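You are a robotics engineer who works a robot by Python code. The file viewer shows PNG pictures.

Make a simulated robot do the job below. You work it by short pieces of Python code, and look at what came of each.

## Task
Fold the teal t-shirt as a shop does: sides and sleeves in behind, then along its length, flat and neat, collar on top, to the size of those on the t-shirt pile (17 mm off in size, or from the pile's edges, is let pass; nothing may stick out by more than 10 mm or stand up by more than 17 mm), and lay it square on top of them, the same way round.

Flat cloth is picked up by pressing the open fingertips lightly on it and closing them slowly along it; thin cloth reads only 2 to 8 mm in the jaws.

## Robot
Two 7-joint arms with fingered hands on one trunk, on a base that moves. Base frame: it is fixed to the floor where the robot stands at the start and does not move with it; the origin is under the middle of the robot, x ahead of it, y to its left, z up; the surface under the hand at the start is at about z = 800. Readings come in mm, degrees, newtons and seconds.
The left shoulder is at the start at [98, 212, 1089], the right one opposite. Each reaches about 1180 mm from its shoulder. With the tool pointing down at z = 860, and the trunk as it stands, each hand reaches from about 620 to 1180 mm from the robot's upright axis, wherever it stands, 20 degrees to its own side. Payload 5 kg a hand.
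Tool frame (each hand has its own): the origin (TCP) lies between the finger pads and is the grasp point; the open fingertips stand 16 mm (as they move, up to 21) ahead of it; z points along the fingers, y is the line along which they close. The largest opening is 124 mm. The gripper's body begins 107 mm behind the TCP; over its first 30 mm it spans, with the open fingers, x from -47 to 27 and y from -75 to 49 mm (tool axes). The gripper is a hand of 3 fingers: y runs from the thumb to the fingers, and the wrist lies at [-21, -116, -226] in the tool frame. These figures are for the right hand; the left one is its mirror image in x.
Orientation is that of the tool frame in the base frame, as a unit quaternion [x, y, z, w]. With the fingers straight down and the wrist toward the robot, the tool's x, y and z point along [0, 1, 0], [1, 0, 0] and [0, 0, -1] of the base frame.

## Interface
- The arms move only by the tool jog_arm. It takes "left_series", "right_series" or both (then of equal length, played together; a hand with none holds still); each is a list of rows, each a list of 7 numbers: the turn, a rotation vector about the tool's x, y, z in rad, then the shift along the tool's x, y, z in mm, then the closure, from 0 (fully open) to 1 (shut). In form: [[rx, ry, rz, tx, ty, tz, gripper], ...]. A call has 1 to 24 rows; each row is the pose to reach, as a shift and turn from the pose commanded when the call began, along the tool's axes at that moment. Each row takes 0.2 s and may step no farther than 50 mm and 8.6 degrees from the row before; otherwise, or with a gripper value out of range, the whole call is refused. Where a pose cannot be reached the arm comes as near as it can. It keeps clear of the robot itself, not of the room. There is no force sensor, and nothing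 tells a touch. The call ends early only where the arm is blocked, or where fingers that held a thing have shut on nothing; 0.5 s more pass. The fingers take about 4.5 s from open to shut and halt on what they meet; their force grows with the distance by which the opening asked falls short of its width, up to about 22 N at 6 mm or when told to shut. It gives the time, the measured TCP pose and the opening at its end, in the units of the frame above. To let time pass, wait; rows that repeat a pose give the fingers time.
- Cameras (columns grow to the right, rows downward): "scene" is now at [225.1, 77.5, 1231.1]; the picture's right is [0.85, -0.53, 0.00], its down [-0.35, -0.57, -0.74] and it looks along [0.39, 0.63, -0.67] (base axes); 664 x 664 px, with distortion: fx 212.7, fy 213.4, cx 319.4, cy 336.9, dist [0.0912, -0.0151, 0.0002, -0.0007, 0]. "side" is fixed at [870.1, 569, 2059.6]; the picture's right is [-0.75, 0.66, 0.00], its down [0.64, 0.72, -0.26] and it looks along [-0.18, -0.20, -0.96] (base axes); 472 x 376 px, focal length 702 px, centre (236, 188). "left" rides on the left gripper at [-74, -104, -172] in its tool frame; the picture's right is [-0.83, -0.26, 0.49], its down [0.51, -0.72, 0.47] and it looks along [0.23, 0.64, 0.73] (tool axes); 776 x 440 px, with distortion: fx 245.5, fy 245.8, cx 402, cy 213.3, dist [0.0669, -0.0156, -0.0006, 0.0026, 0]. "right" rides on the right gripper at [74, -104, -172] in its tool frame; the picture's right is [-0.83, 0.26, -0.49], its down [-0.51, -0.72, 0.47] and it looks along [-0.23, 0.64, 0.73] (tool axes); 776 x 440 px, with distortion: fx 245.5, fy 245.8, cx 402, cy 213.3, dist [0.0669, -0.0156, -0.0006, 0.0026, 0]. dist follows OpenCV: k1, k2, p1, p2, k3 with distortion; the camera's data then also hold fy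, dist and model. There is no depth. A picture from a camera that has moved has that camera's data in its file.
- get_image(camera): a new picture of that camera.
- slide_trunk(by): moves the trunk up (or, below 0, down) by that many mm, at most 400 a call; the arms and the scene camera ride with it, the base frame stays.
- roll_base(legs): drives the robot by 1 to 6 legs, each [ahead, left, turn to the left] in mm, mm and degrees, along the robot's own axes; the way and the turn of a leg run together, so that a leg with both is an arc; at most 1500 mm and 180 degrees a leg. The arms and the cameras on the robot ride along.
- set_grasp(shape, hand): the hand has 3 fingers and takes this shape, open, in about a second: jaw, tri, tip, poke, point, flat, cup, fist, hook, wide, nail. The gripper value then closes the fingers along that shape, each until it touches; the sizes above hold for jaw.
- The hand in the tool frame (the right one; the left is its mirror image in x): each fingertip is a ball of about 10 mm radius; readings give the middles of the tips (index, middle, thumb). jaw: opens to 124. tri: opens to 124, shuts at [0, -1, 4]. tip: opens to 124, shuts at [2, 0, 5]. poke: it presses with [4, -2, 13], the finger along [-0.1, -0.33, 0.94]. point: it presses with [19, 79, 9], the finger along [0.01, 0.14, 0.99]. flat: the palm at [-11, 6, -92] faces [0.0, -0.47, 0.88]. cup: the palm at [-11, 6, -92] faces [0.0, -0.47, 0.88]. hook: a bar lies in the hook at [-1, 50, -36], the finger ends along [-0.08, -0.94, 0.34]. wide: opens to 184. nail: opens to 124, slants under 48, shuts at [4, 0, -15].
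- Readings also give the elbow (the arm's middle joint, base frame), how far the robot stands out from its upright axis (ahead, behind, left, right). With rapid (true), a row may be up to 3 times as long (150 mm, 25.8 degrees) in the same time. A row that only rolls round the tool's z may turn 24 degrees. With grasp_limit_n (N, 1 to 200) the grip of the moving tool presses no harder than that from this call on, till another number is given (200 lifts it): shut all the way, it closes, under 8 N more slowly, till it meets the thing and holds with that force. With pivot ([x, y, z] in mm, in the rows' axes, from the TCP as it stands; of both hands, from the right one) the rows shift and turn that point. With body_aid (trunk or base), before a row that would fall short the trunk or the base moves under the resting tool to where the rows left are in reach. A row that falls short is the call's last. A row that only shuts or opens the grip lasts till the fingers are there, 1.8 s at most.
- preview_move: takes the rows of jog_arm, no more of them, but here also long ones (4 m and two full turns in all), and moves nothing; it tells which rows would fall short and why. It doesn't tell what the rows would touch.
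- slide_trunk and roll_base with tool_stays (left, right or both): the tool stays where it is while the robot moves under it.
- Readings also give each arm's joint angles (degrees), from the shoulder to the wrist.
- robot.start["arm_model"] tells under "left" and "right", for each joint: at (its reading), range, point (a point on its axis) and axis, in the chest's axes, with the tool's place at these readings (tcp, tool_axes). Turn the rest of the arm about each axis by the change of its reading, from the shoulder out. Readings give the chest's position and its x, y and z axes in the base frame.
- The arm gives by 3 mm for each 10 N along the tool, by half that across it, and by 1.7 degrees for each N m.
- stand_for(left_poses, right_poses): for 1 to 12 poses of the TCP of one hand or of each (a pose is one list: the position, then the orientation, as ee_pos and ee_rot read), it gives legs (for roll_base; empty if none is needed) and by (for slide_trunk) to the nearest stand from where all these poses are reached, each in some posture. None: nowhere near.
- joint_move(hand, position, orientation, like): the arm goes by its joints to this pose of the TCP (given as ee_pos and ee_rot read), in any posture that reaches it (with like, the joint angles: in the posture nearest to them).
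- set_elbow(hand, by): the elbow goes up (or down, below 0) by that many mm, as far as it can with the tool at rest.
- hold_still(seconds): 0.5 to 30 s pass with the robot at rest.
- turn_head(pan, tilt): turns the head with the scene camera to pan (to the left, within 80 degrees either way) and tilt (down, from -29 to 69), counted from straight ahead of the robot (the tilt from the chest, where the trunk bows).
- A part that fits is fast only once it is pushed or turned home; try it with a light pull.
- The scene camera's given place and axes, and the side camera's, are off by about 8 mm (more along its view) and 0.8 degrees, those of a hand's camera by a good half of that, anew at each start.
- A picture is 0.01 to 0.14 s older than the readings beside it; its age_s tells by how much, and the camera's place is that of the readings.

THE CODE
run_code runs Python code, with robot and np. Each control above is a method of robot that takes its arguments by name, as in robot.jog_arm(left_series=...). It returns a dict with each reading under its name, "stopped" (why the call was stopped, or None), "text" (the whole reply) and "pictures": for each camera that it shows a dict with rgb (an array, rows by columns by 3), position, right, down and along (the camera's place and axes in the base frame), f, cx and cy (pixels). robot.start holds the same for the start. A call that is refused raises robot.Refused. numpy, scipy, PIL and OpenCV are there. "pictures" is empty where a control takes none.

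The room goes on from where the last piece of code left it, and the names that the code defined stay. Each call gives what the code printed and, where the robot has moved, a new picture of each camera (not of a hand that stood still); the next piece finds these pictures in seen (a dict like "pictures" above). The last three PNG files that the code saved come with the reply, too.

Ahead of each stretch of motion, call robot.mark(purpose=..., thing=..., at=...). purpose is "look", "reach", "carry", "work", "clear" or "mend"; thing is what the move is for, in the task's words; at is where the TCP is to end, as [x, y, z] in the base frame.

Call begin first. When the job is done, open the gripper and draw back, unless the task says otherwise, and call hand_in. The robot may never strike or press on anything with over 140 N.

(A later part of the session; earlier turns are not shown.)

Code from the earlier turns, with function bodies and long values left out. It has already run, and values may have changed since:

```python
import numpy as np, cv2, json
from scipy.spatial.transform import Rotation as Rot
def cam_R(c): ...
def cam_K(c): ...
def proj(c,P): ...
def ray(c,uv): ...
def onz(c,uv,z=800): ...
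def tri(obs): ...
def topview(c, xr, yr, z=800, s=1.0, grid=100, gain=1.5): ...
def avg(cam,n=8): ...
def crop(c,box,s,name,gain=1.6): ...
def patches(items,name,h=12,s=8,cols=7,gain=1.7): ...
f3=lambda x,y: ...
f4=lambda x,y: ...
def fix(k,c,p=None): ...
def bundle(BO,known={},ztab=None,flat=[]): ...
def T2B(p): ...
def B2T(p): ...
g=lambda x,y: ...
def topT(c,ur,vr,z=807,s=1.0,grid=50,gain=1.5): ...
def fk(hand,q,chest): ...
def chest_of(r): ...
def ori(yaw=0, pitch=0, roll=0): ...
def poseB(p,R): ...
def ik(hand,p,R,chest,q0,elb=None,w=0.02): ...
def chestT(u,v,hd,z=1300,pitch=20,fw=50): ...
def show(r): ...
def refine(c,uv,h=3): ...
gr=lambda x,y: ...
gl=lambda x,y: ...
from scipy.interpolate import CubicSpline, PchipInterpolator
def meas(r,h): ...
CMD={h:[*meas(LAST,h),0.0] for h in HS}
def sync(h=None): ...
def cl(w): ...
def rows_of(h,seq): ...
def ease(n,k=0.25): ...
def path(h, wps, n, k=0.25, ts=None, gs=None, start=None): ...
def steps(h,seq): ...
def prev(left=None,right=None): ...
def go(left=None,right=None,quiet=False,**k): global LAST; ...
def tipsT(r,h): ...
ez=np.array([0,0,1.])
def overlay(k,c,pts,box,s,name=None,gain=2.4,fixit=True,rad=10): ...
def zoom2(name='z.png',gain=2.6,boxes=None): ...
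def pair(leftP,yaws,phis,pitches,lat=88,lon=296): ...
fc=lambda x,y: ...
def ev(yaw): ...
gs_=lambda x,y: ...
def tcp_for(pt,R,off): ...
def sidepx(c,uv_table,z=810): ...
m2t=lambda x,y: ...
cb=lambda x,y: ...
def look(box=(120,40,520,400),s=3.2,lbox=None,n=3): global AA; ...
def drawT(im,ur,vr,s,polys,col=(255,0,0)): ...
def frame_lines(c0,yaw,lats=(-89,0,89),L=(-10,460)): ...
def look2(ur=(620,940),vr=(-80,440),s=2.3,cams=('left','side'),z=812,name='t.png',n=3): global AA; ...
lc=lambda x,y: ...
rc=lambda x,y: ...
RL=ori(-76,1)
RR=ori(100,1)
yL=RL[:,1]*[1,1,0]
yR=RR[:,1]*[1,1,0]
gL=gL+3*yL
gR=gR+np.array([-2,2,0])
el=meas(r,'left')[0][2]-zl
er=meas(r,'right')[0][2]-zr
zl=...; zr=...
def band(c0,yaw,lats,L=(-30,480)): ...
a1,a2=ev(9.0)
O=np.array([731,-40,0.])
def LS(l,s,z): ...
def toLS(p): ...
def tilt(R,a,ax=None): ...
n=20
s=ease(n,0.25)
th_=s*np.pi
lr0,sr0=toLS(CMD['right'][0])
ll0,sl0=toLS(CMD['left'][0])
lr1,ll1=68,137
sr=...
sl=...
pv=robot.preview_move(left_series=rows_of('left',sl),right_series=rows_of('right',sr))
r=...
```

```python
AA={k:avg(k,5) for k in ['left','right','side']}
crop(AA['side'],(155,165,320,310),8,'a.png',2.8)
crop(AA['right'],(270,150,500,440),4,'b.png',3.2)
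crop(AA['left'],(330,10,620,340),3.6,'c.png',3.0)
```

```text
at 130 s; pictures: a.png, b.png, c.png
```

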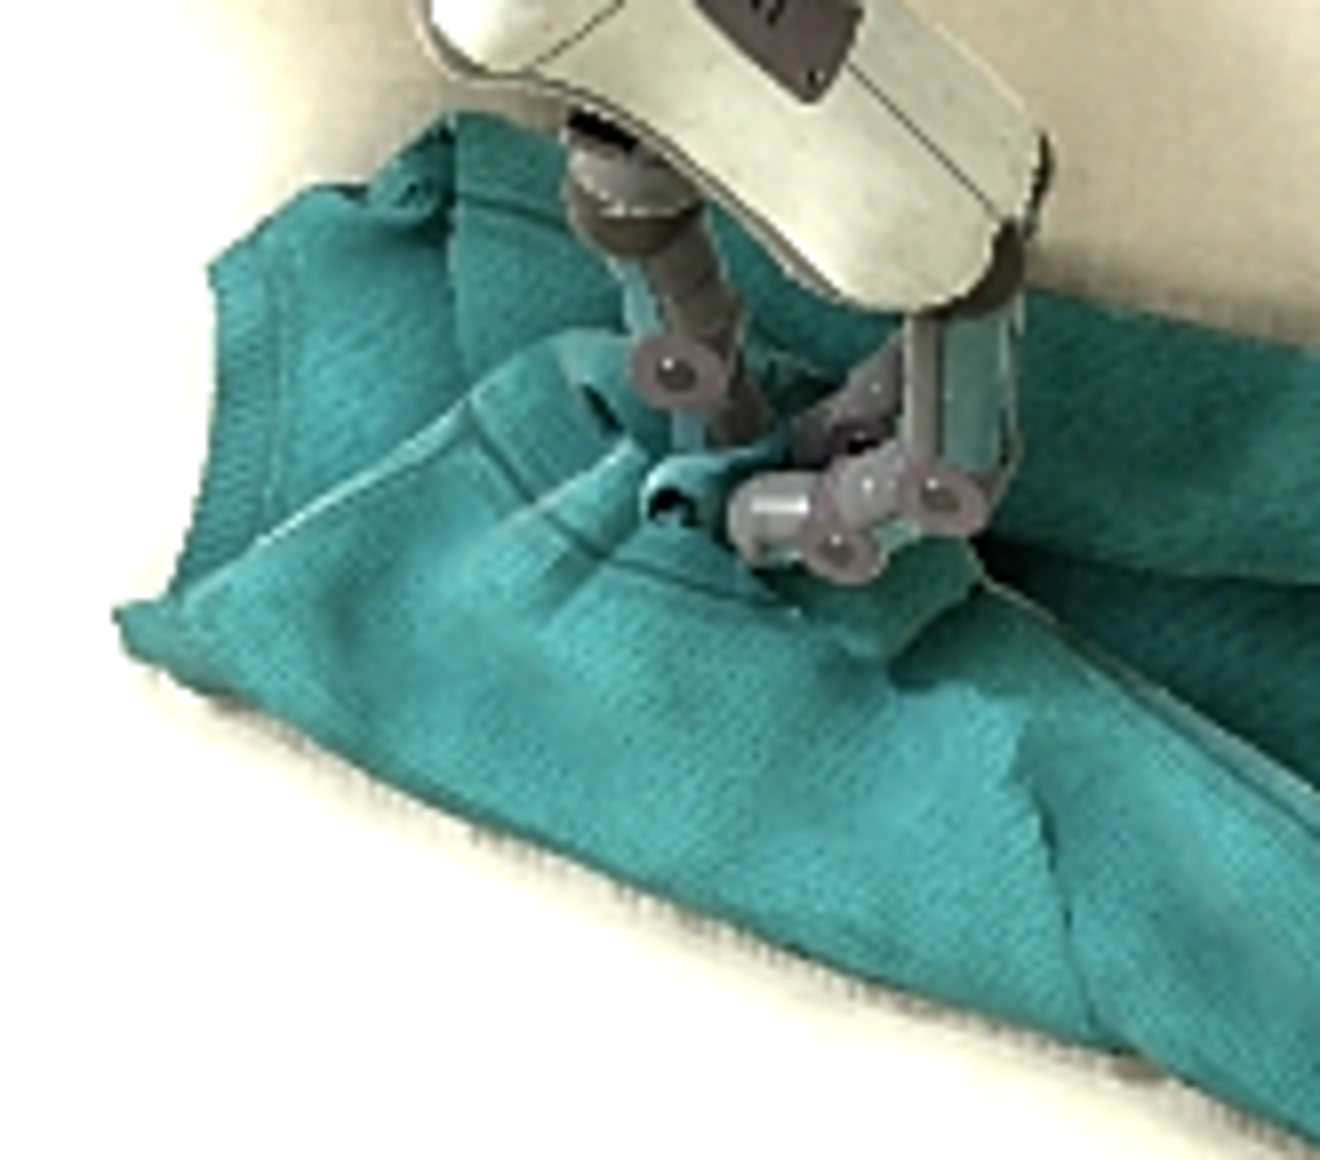

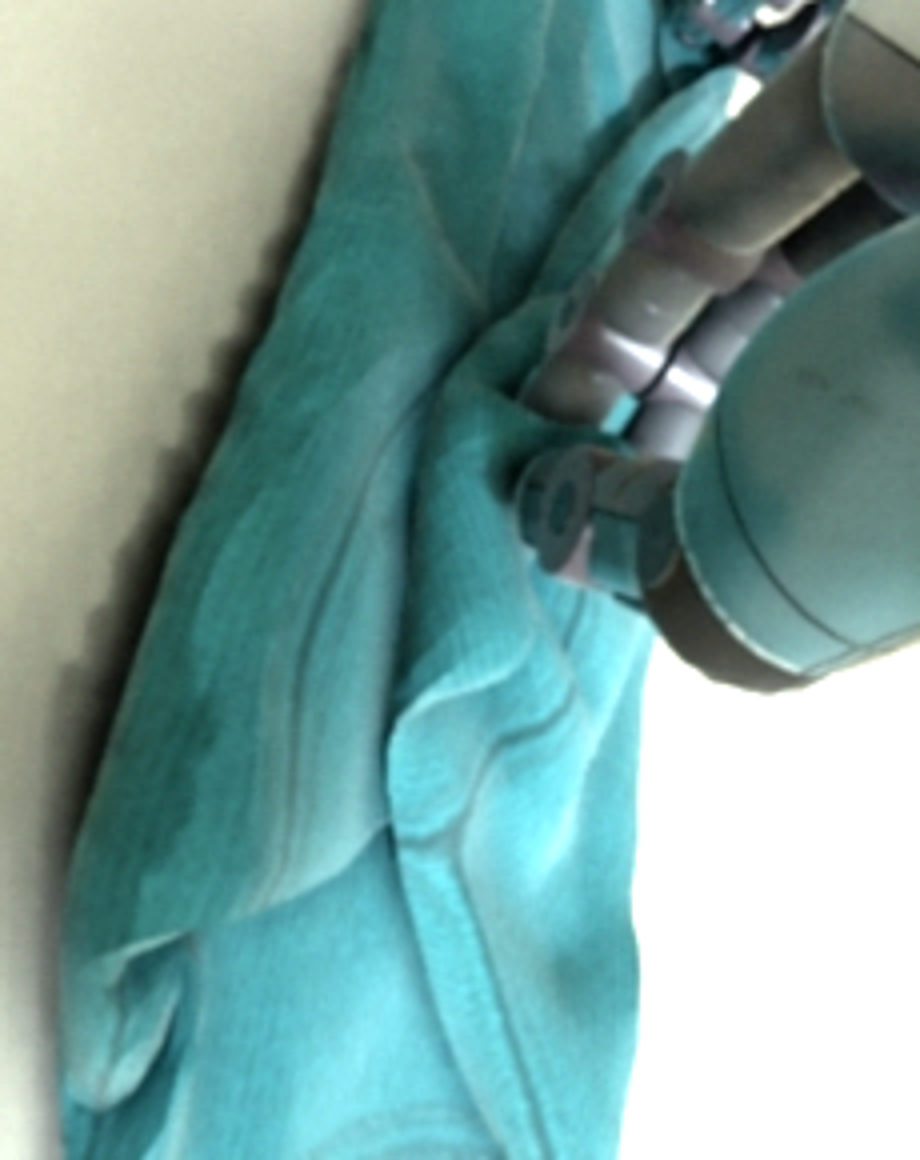

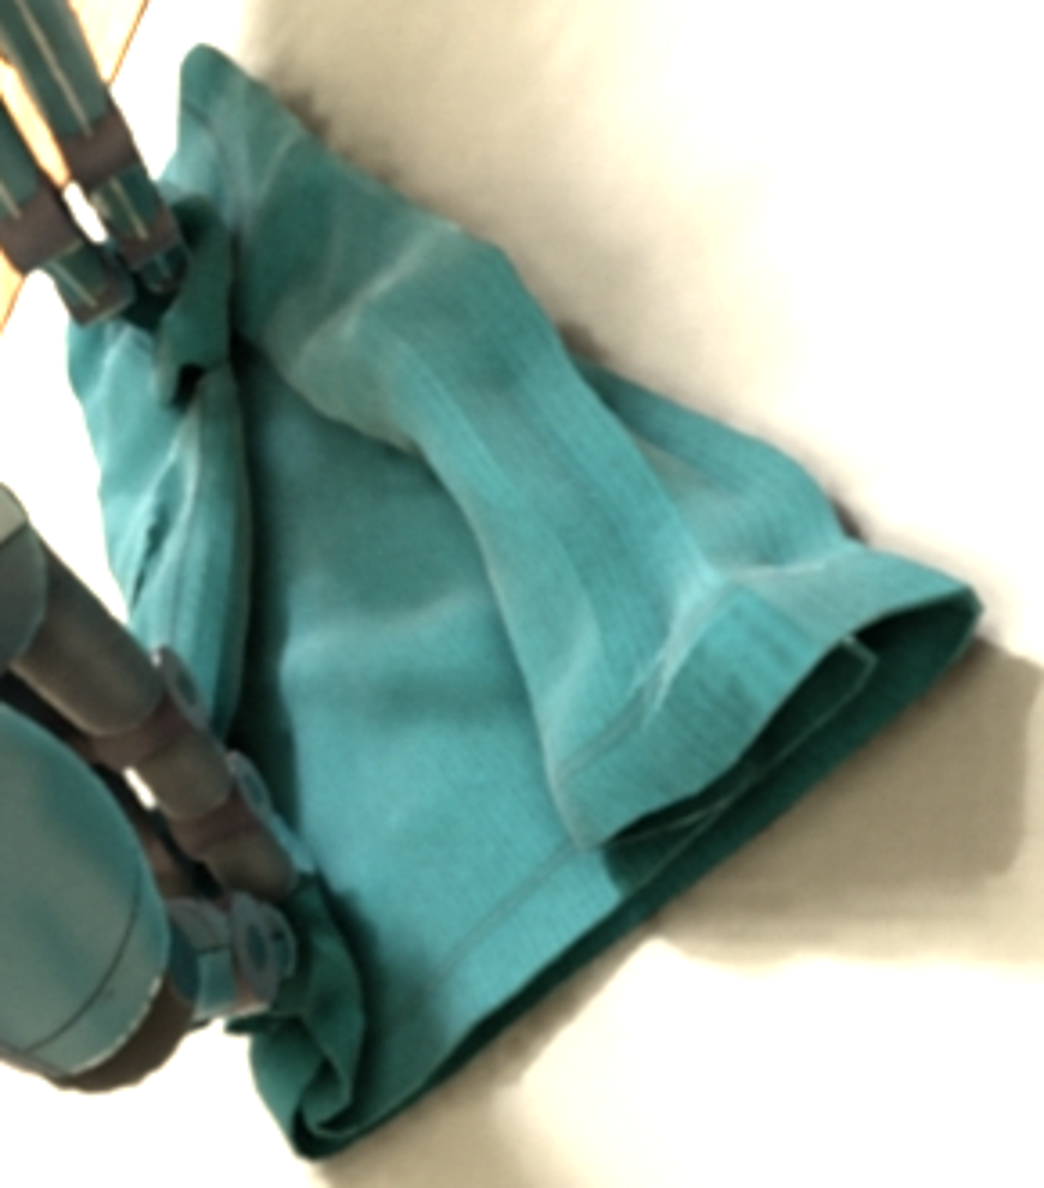

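```python
def lpath(keys,n,yaw,k=0.25):
    K=np.array(keys,float); d=np.r_[0,np.cumsum(np.maximum(np.linalg.norm(np.diff(K[:,:3],axis=0),axis=1),1e-3))]
    return K,d/d[-1]
def seq2(KL,KR,n,k=0.25,g=1.0):
    KL=np.array(KL,float); KR=np.array(KR,float)
    d=np.r_[0,np.cumsum(np.linalg.norm(np.diff(KR[:,:3],axis=0),axis=1)+np.linalg.norm(np.diff(KL[:,:3],axis=0),axis=1)+1e-3)]; d/=d[-1]
    s=ease(n,k); out=[]
    for K in (KL,KR):
        V=PchipInterpolator(d,K)(s); out.append([(LS(*v[:3]),tilt(ori(v[3],1),v[4]),g) for v in V])
    return out
# l, s, z, yaw, tilt
sl1,sr1=seq2([[137,359,832,-82,25],[158,359,848,-81,25],[182,359,851,-80,25],[200,359,842,-80,25]],
             [[68,121.7,846,92,28],[118,121,898,94,28],[190,121,914,96,28],[258,121,884,97,28]],13)
sl2,sr2=seq2([[200,359,842,-80,25],[178,360,849,-80,38],[155,361,849,-81,52],[140,362,843,-81,61],[134,363,839,-81,62]],
             [[258,121,884,97,28],[203,121,898,96,38],[155,120,892,95,52],[118,119,874,94,61],[104,118,858,93,62]],14)
pv=robot.preview_move(left_series=rows_of('left',sl1[1::2]+sl2[1::2]),right_series=rows_of('right',sr1[1::2]+sr2[1::2])); print(pv['text'])
if 'every row is in reach' in pv['text']:
    robot.mark(purpose='mend',thing='teal t-shirt',at=list(T2B(sr2[-1][0])))
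    r=go(sl1,sr1)
    if r['stopped']: sync()
    look2((620,1000),(-80,440),2.6,cams=('side',),z=814)
```

```text
every row is in reach
left fingertips at the last pose, as now bent (base frame): [[620.0, 615.0, 828.0], [625.0, 625.0, 850.0], [610.0, 631.0, 836.0]]
right fingertips at the last pose, as now bent (base frame): [[709.0, 413.0, 850.0], [720.0, 414.0, 871.0], [720.0, 395.0, 855.0]]
t 132.6 stopped: None
  left [873.1 345.8 841.6] err [ 0.7 -0.1 -0.4] [-0.  -0.1 -0.1] w 3.3 elb [ 485.  605. 1347.] q [-45.0, 130.0, 32.0, 99.0, -8.0, 13.0, 57.0] tips [[-8.9, 12.1, 5.2], [15.4, 6.3, 3.2], [-2.2, -6.4, 2.9]]
  right [967.6 120.5 884.1] err [0.7 0.7 0.1] [ 0.4  0.1 -0.1] w 8.7 elb [ 668. -388. 1144.] q [98.0, 32.0, -87.0, 90.0, 80.0, -37.0, -46.0] tips [[7.5, 12.8, 4.0], [-15.2, 10.9, 3.1], [2.2, -6.6, 0.7]]
at 133 s; pictures: scene, right, left, side, t.png
```

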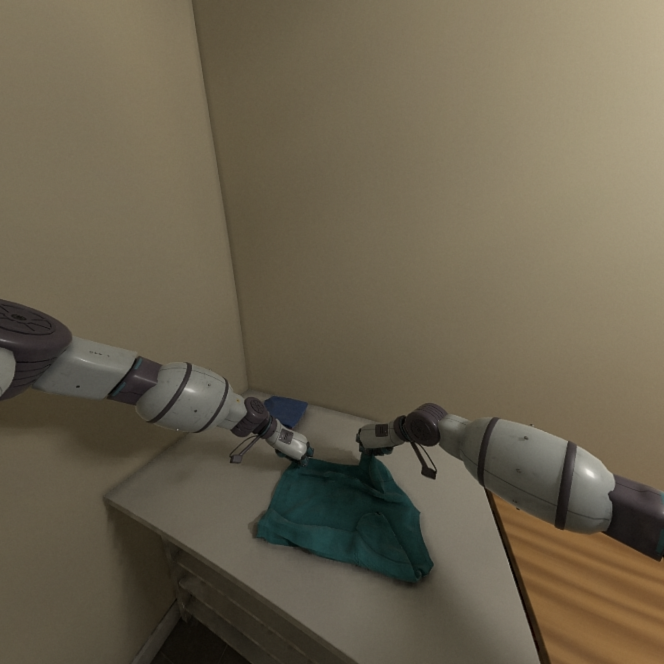

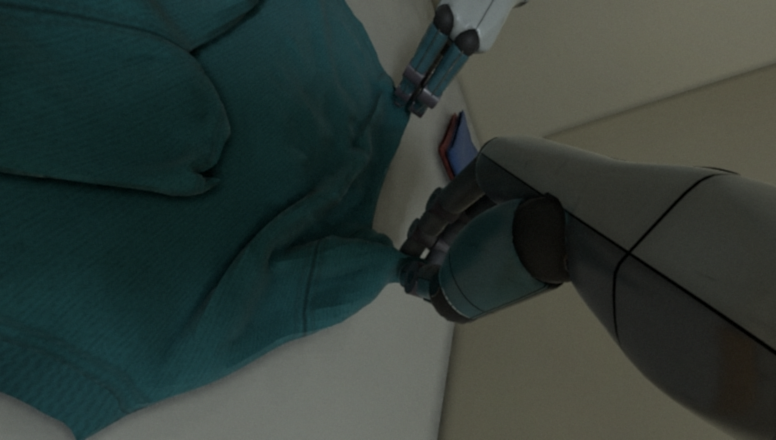

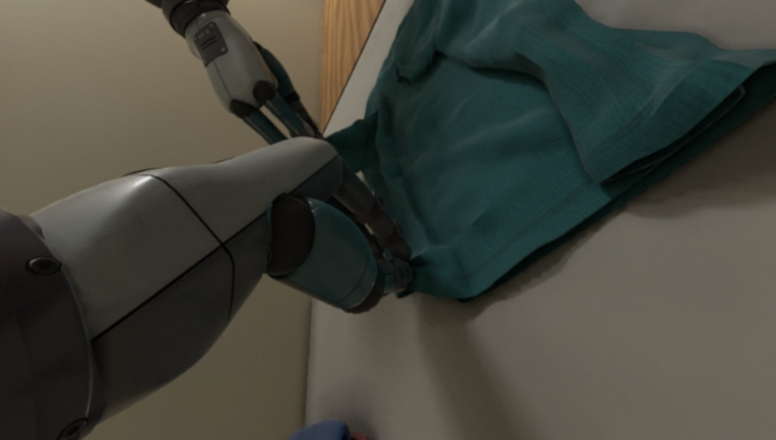

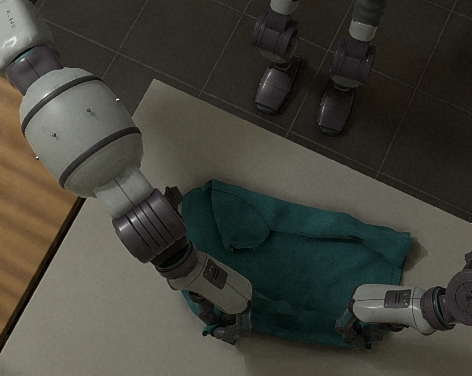

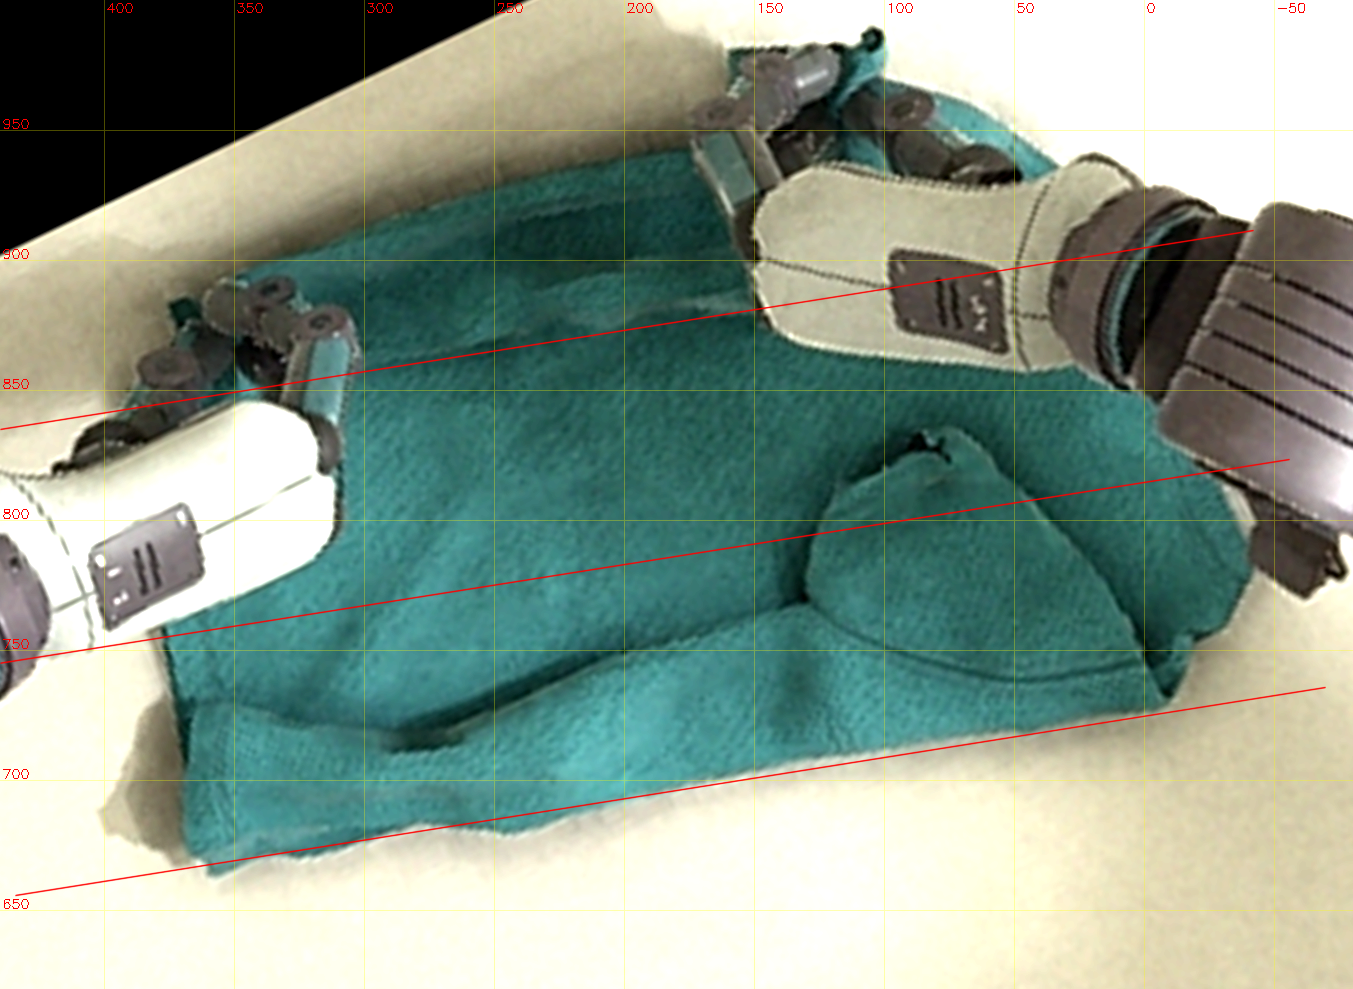

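```python
sl1,sr1=seq2([[200,359,842,-80,25],[211,359,836,-80,25]],[[258,121,884,97,28],[282,121,868,97,28]],4)
sl2,sr2=seq2([[211,359,836,-80,25],[198,359,845,-80,30],[178,360,849,-80,40],[155,361,849,-81,53],[140,362,843,-81,61],[134,363,839,-81,62]],
             [[282,121,868,97,28],[250,121,890,97,32],[203,121,898,96,41],[155,120,892,95,53],[118,119,874,94,61],[106,118,859,93,62]],17)
robot.mark(purpose='work',thing='teal t-shirt',at=list(T2B(sr2[-1][0])))
r=go(sl1+sl2,sr1+sr2)
if r['stopped']: sync()
look2((620,1000),(-80,440),2.6,cams=('side',),z=814)
```

```text
t 137.6 stopped: None
  left [807.3 339.3 838.5] err [ 0.7 -0.1 -0.5] [ 0.2 -0.1 -0.2] w 3.3 elb [ 369.  674. 1247.] q [-63.0, 112.0, 44.0, 117.0, -63.0, -24.0, 68.0] tips [[-8.9, 12.1, 5.2], [15.4, 6.3, 3.2], [-0.5, -7.5, 1.7]]
  right [818.2  93.5 859.2] err [0.9 0.4 0.2] [-0.2 -0.1 -0.1] w 8.7 elb [ 511. -478.  981.] q [63.0, 43.0, -71.0, 121.0, -2.0, -33.0, -12.0] tips [[7.5, 12.8, 4.0], [-15.2, 10.9, 3.1], [2.2, -6.6, 0.7]]
at 138 s; pictures: scene, right, left, side, t.png
```

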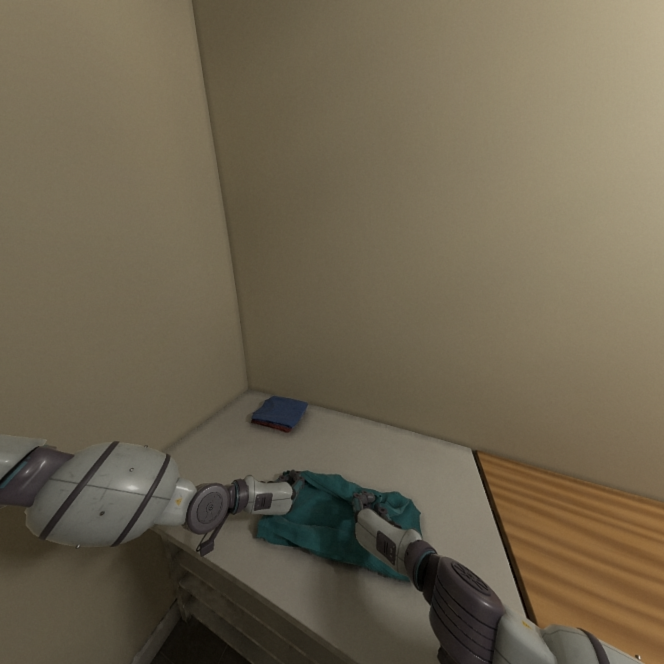

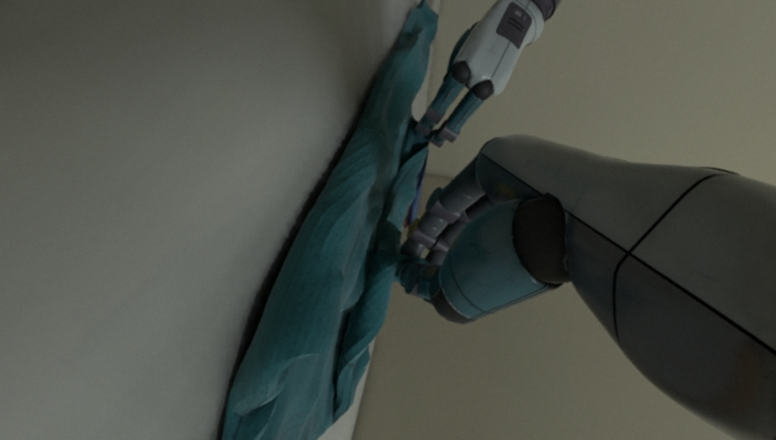

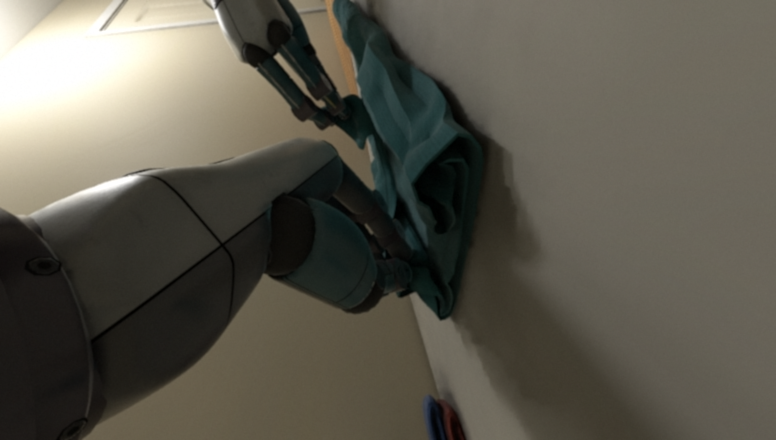

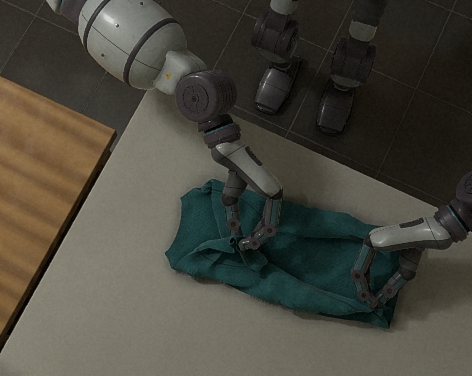

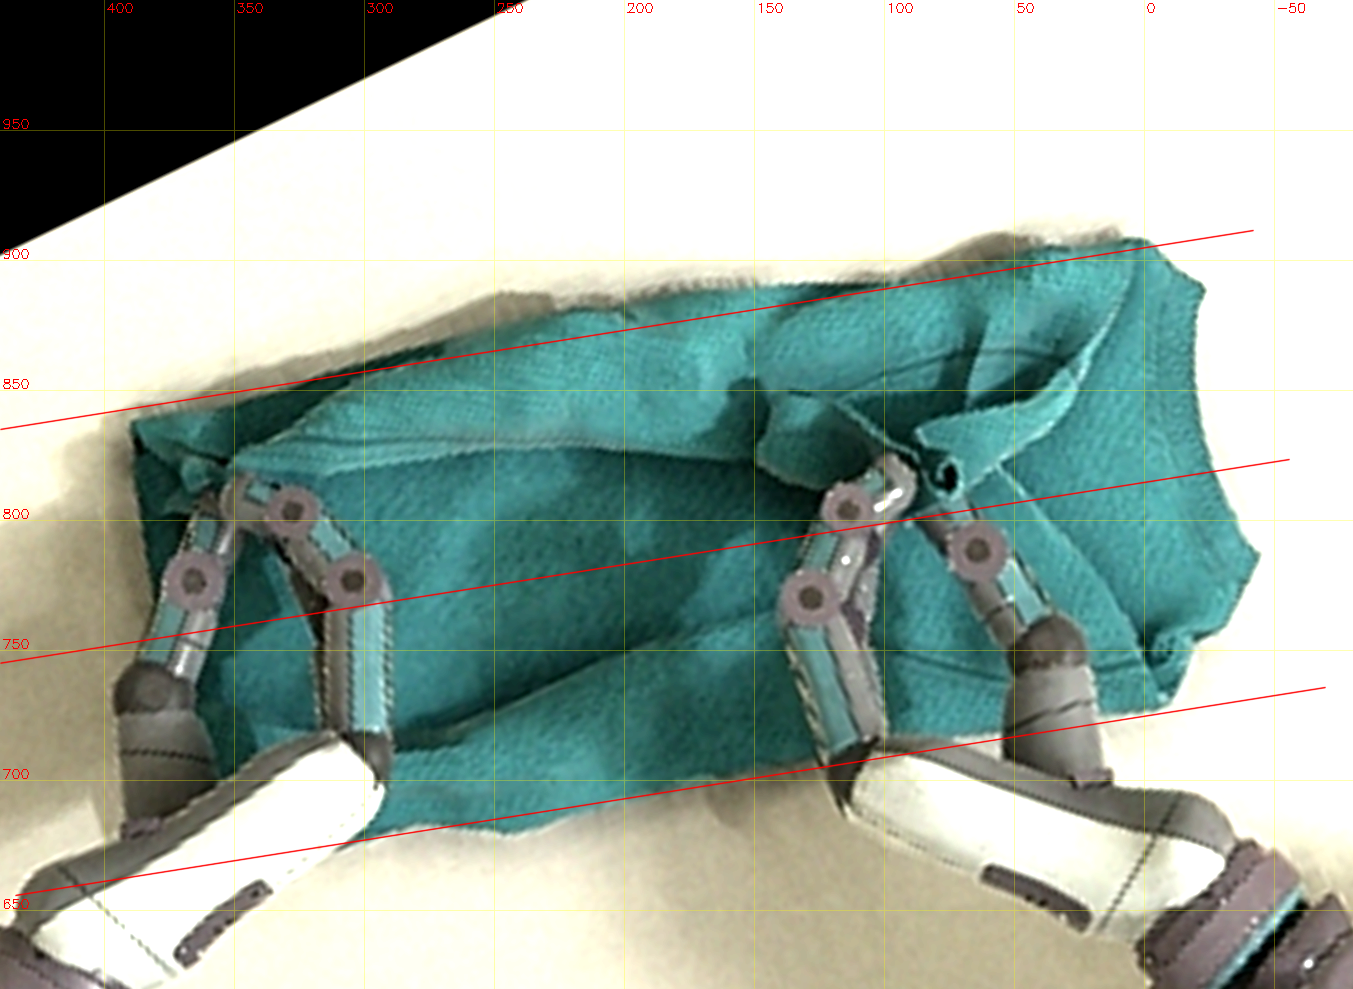

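```python
import inspect
look2(cams=('side',),z=814,s=2.6)
c=avg('scene',4); crop(c,(200,150,520,420),3.6,'s.png',1.8)
zoom2(boxes=[('left',(250,120,520,360)),('right',(250,120,520,360))])
```

```text
at 138 s; pictures: t.png, s.png
```

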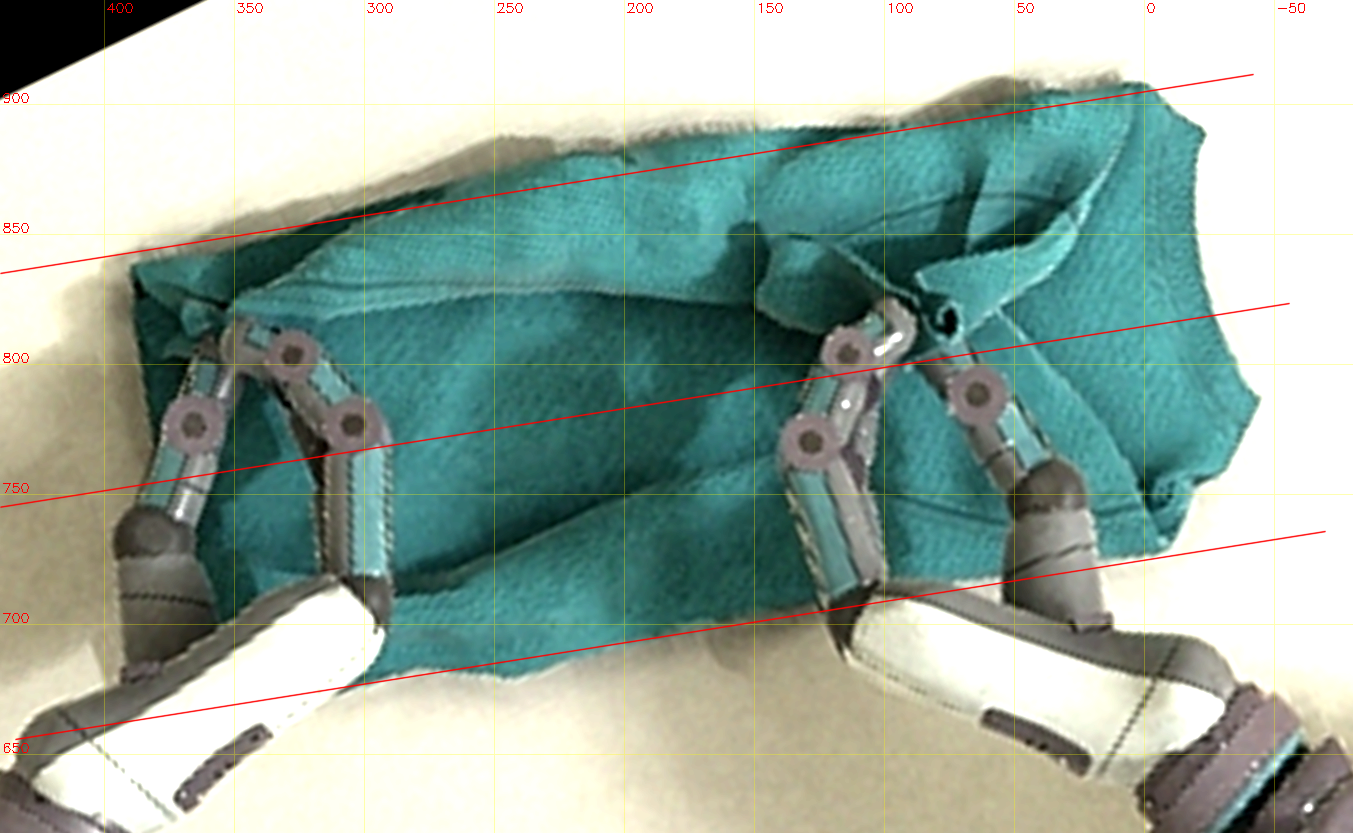

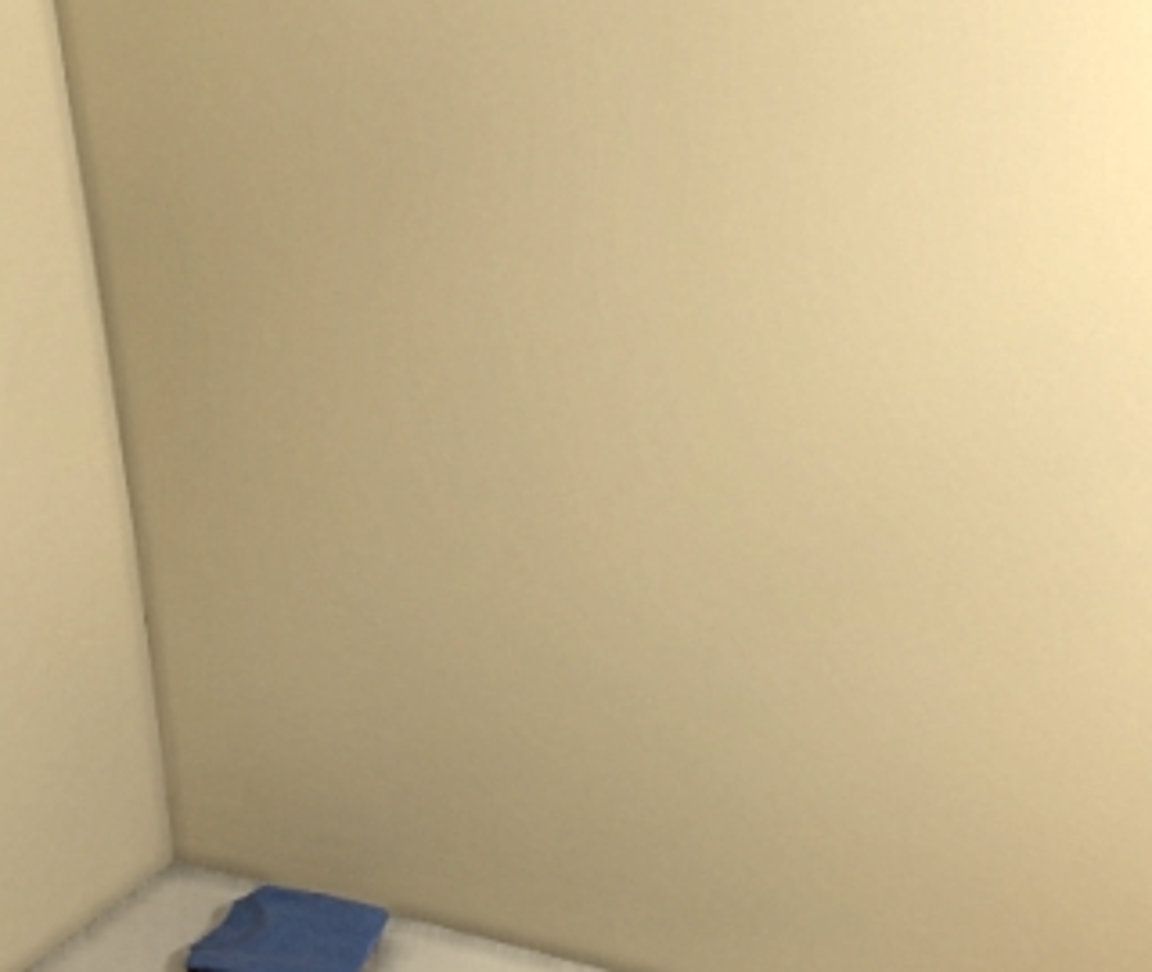

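```python
c=avg('scene',4); crop(c,(220,390,480,560),5,'s.png',1.8)
cr=avg('right',3); crop(cr,(150,60,620,420),2.8,'b.png',2.8)
clf=avg('left',3); crop(clf,(150,60,620,420),2.8,'c.png',2.8)
```

```text
at 138 s; pictures: s.png, b.png, c.png
```

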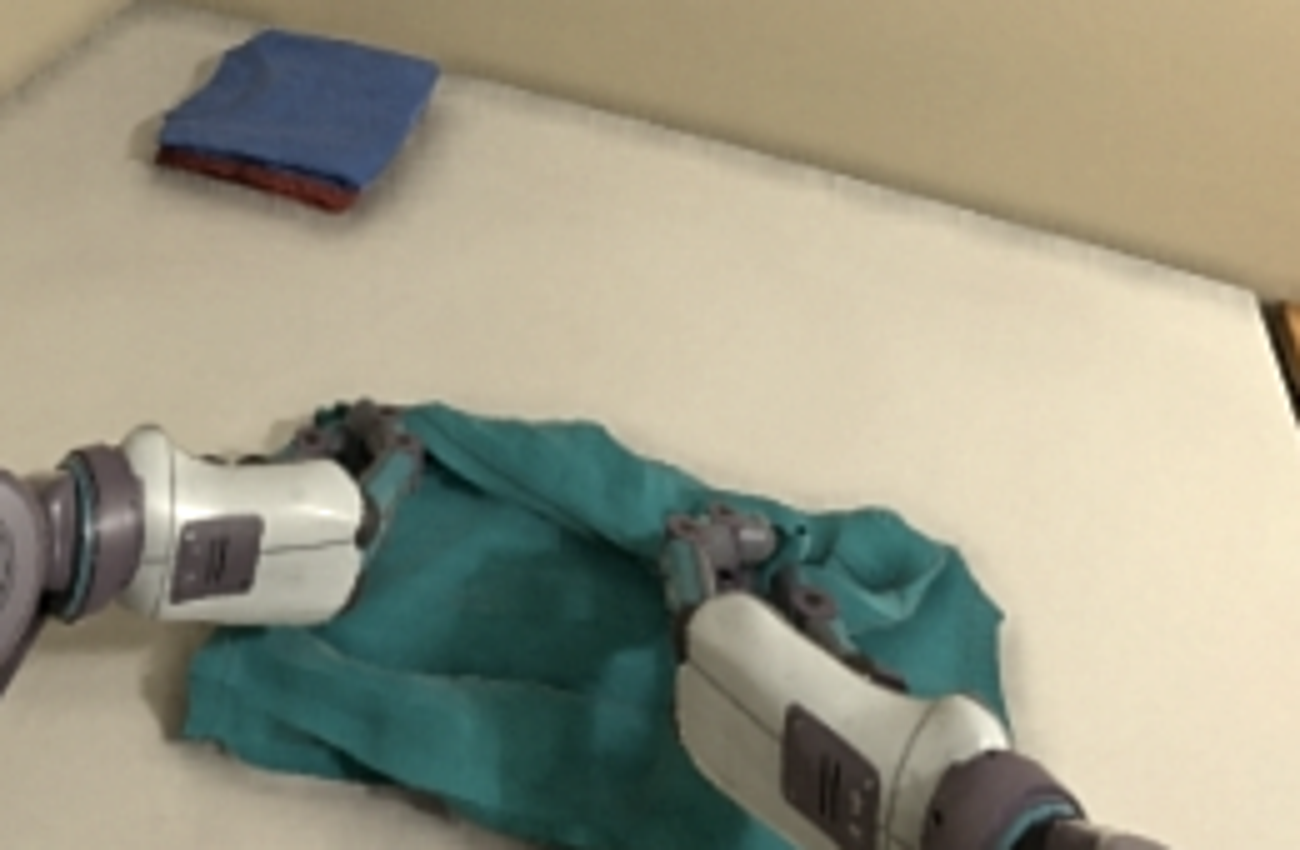

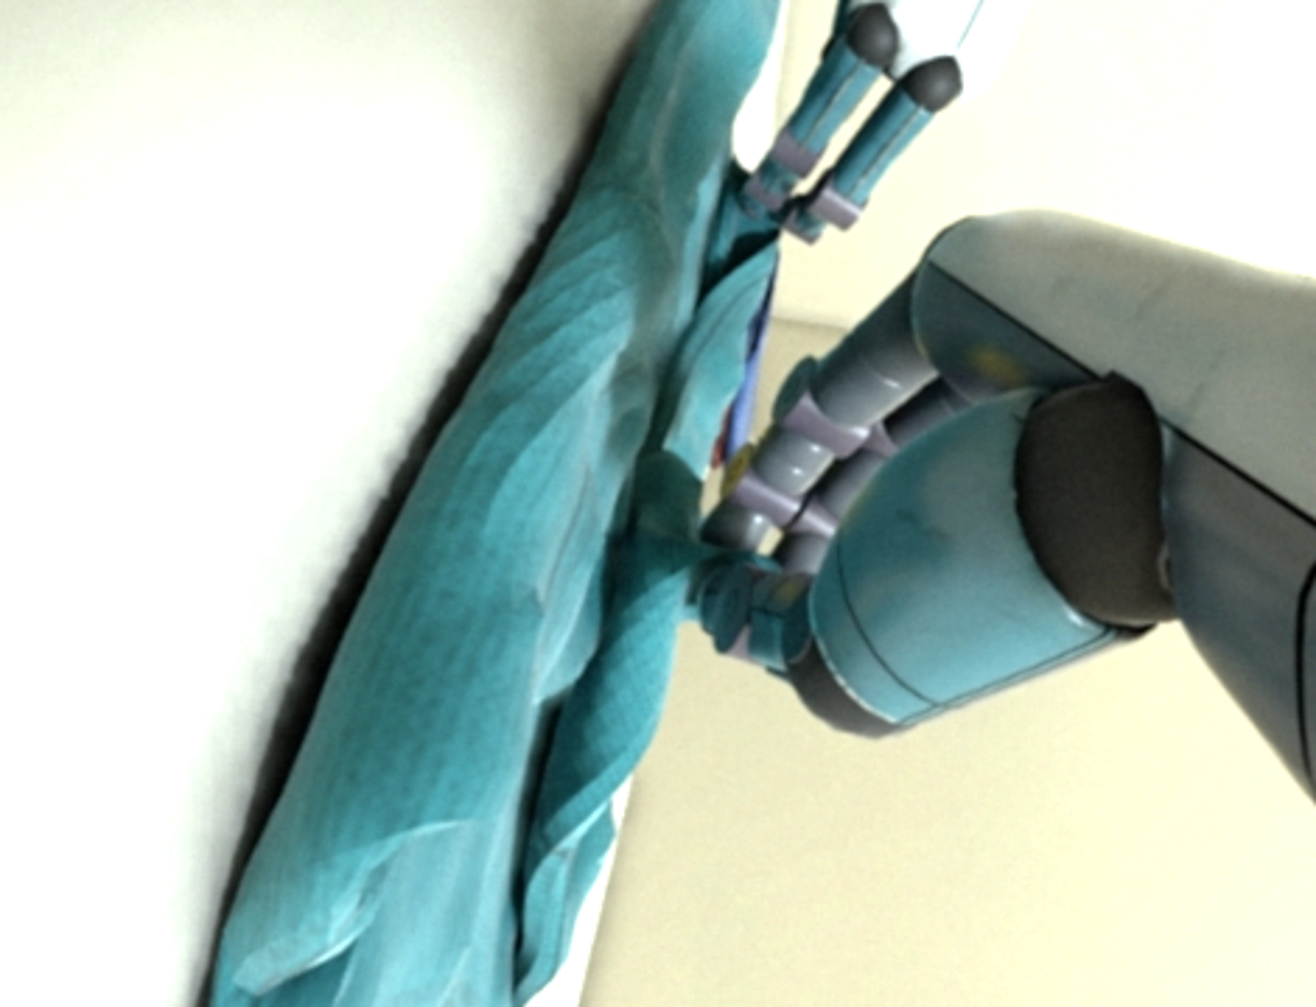

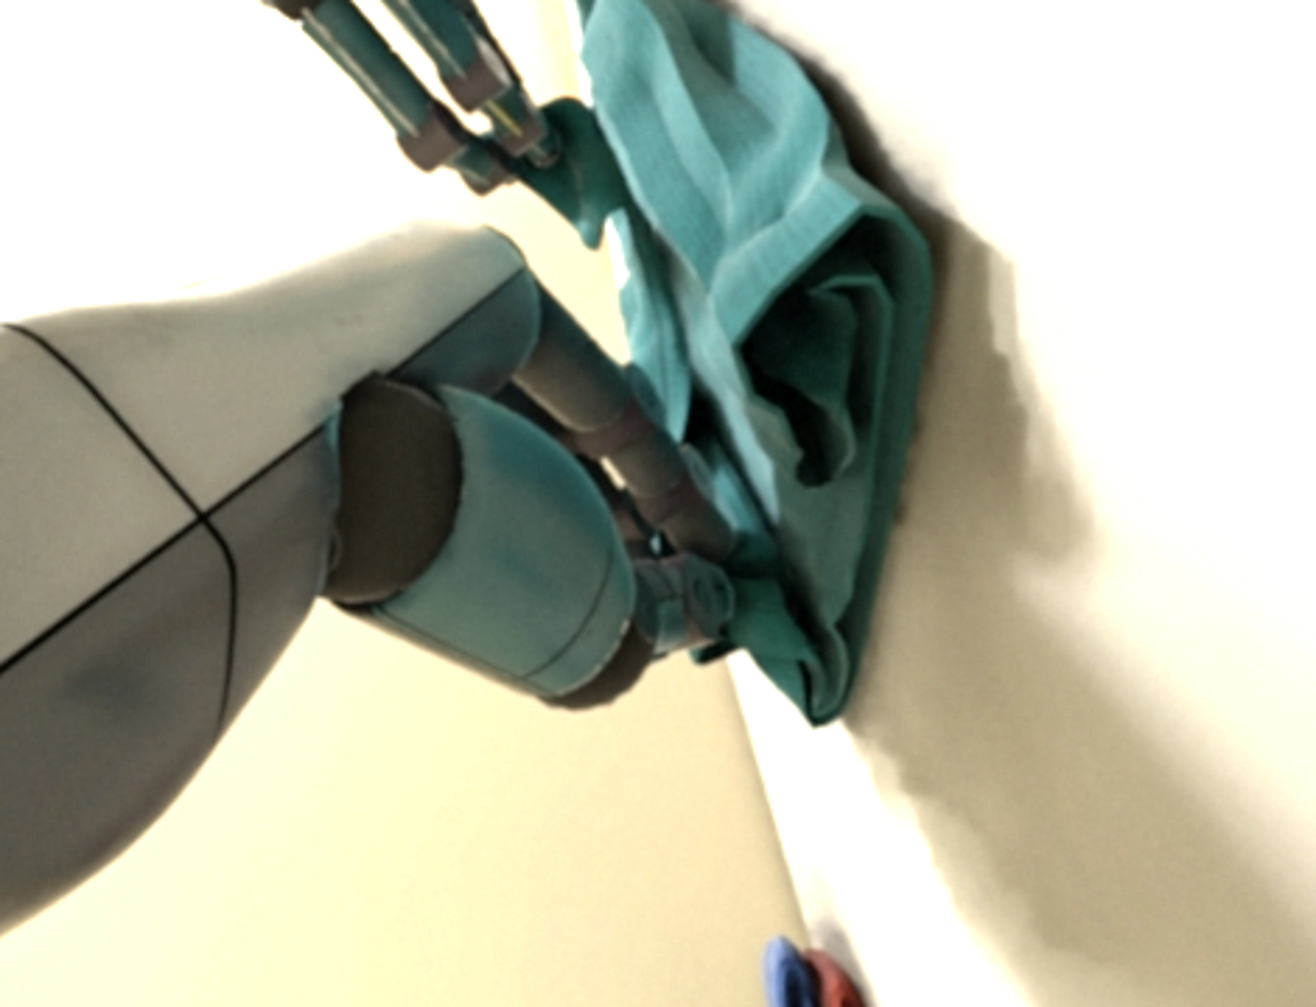

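```python
pR=LS(86,120,849)
robot.mark(purpose='work',thing='teal t-shirt',at=list(T2B(pR)))
sR=path('right',[(pR,tilt(ori(93,1),60),1.0)],5)
r=go(right=sR)
look2(cams=('side',),z=814,s=2.6)
cr=avg('right',3); crop(cr,(150,60,620,420),2.4,'b.png',2.8)
```

```text
t 139.0 stopped: None
  right [797.2  92.  848.4] err [ 0.1 -0.  -0.6] [ 0.2  0.1 -0.1] w 8.7 elb [ 502. -482.  977.] q [62.0, 44.0, -71.0, 122.0, -2.0, -34.0, -12.0] tips [[7.5, 12.8, 4.0], [-15.2, 10.9, 3.1], [2.2, -6.6, 0.7]]
at 139 s; pictures: scene, right, side, t.png, b.png
```

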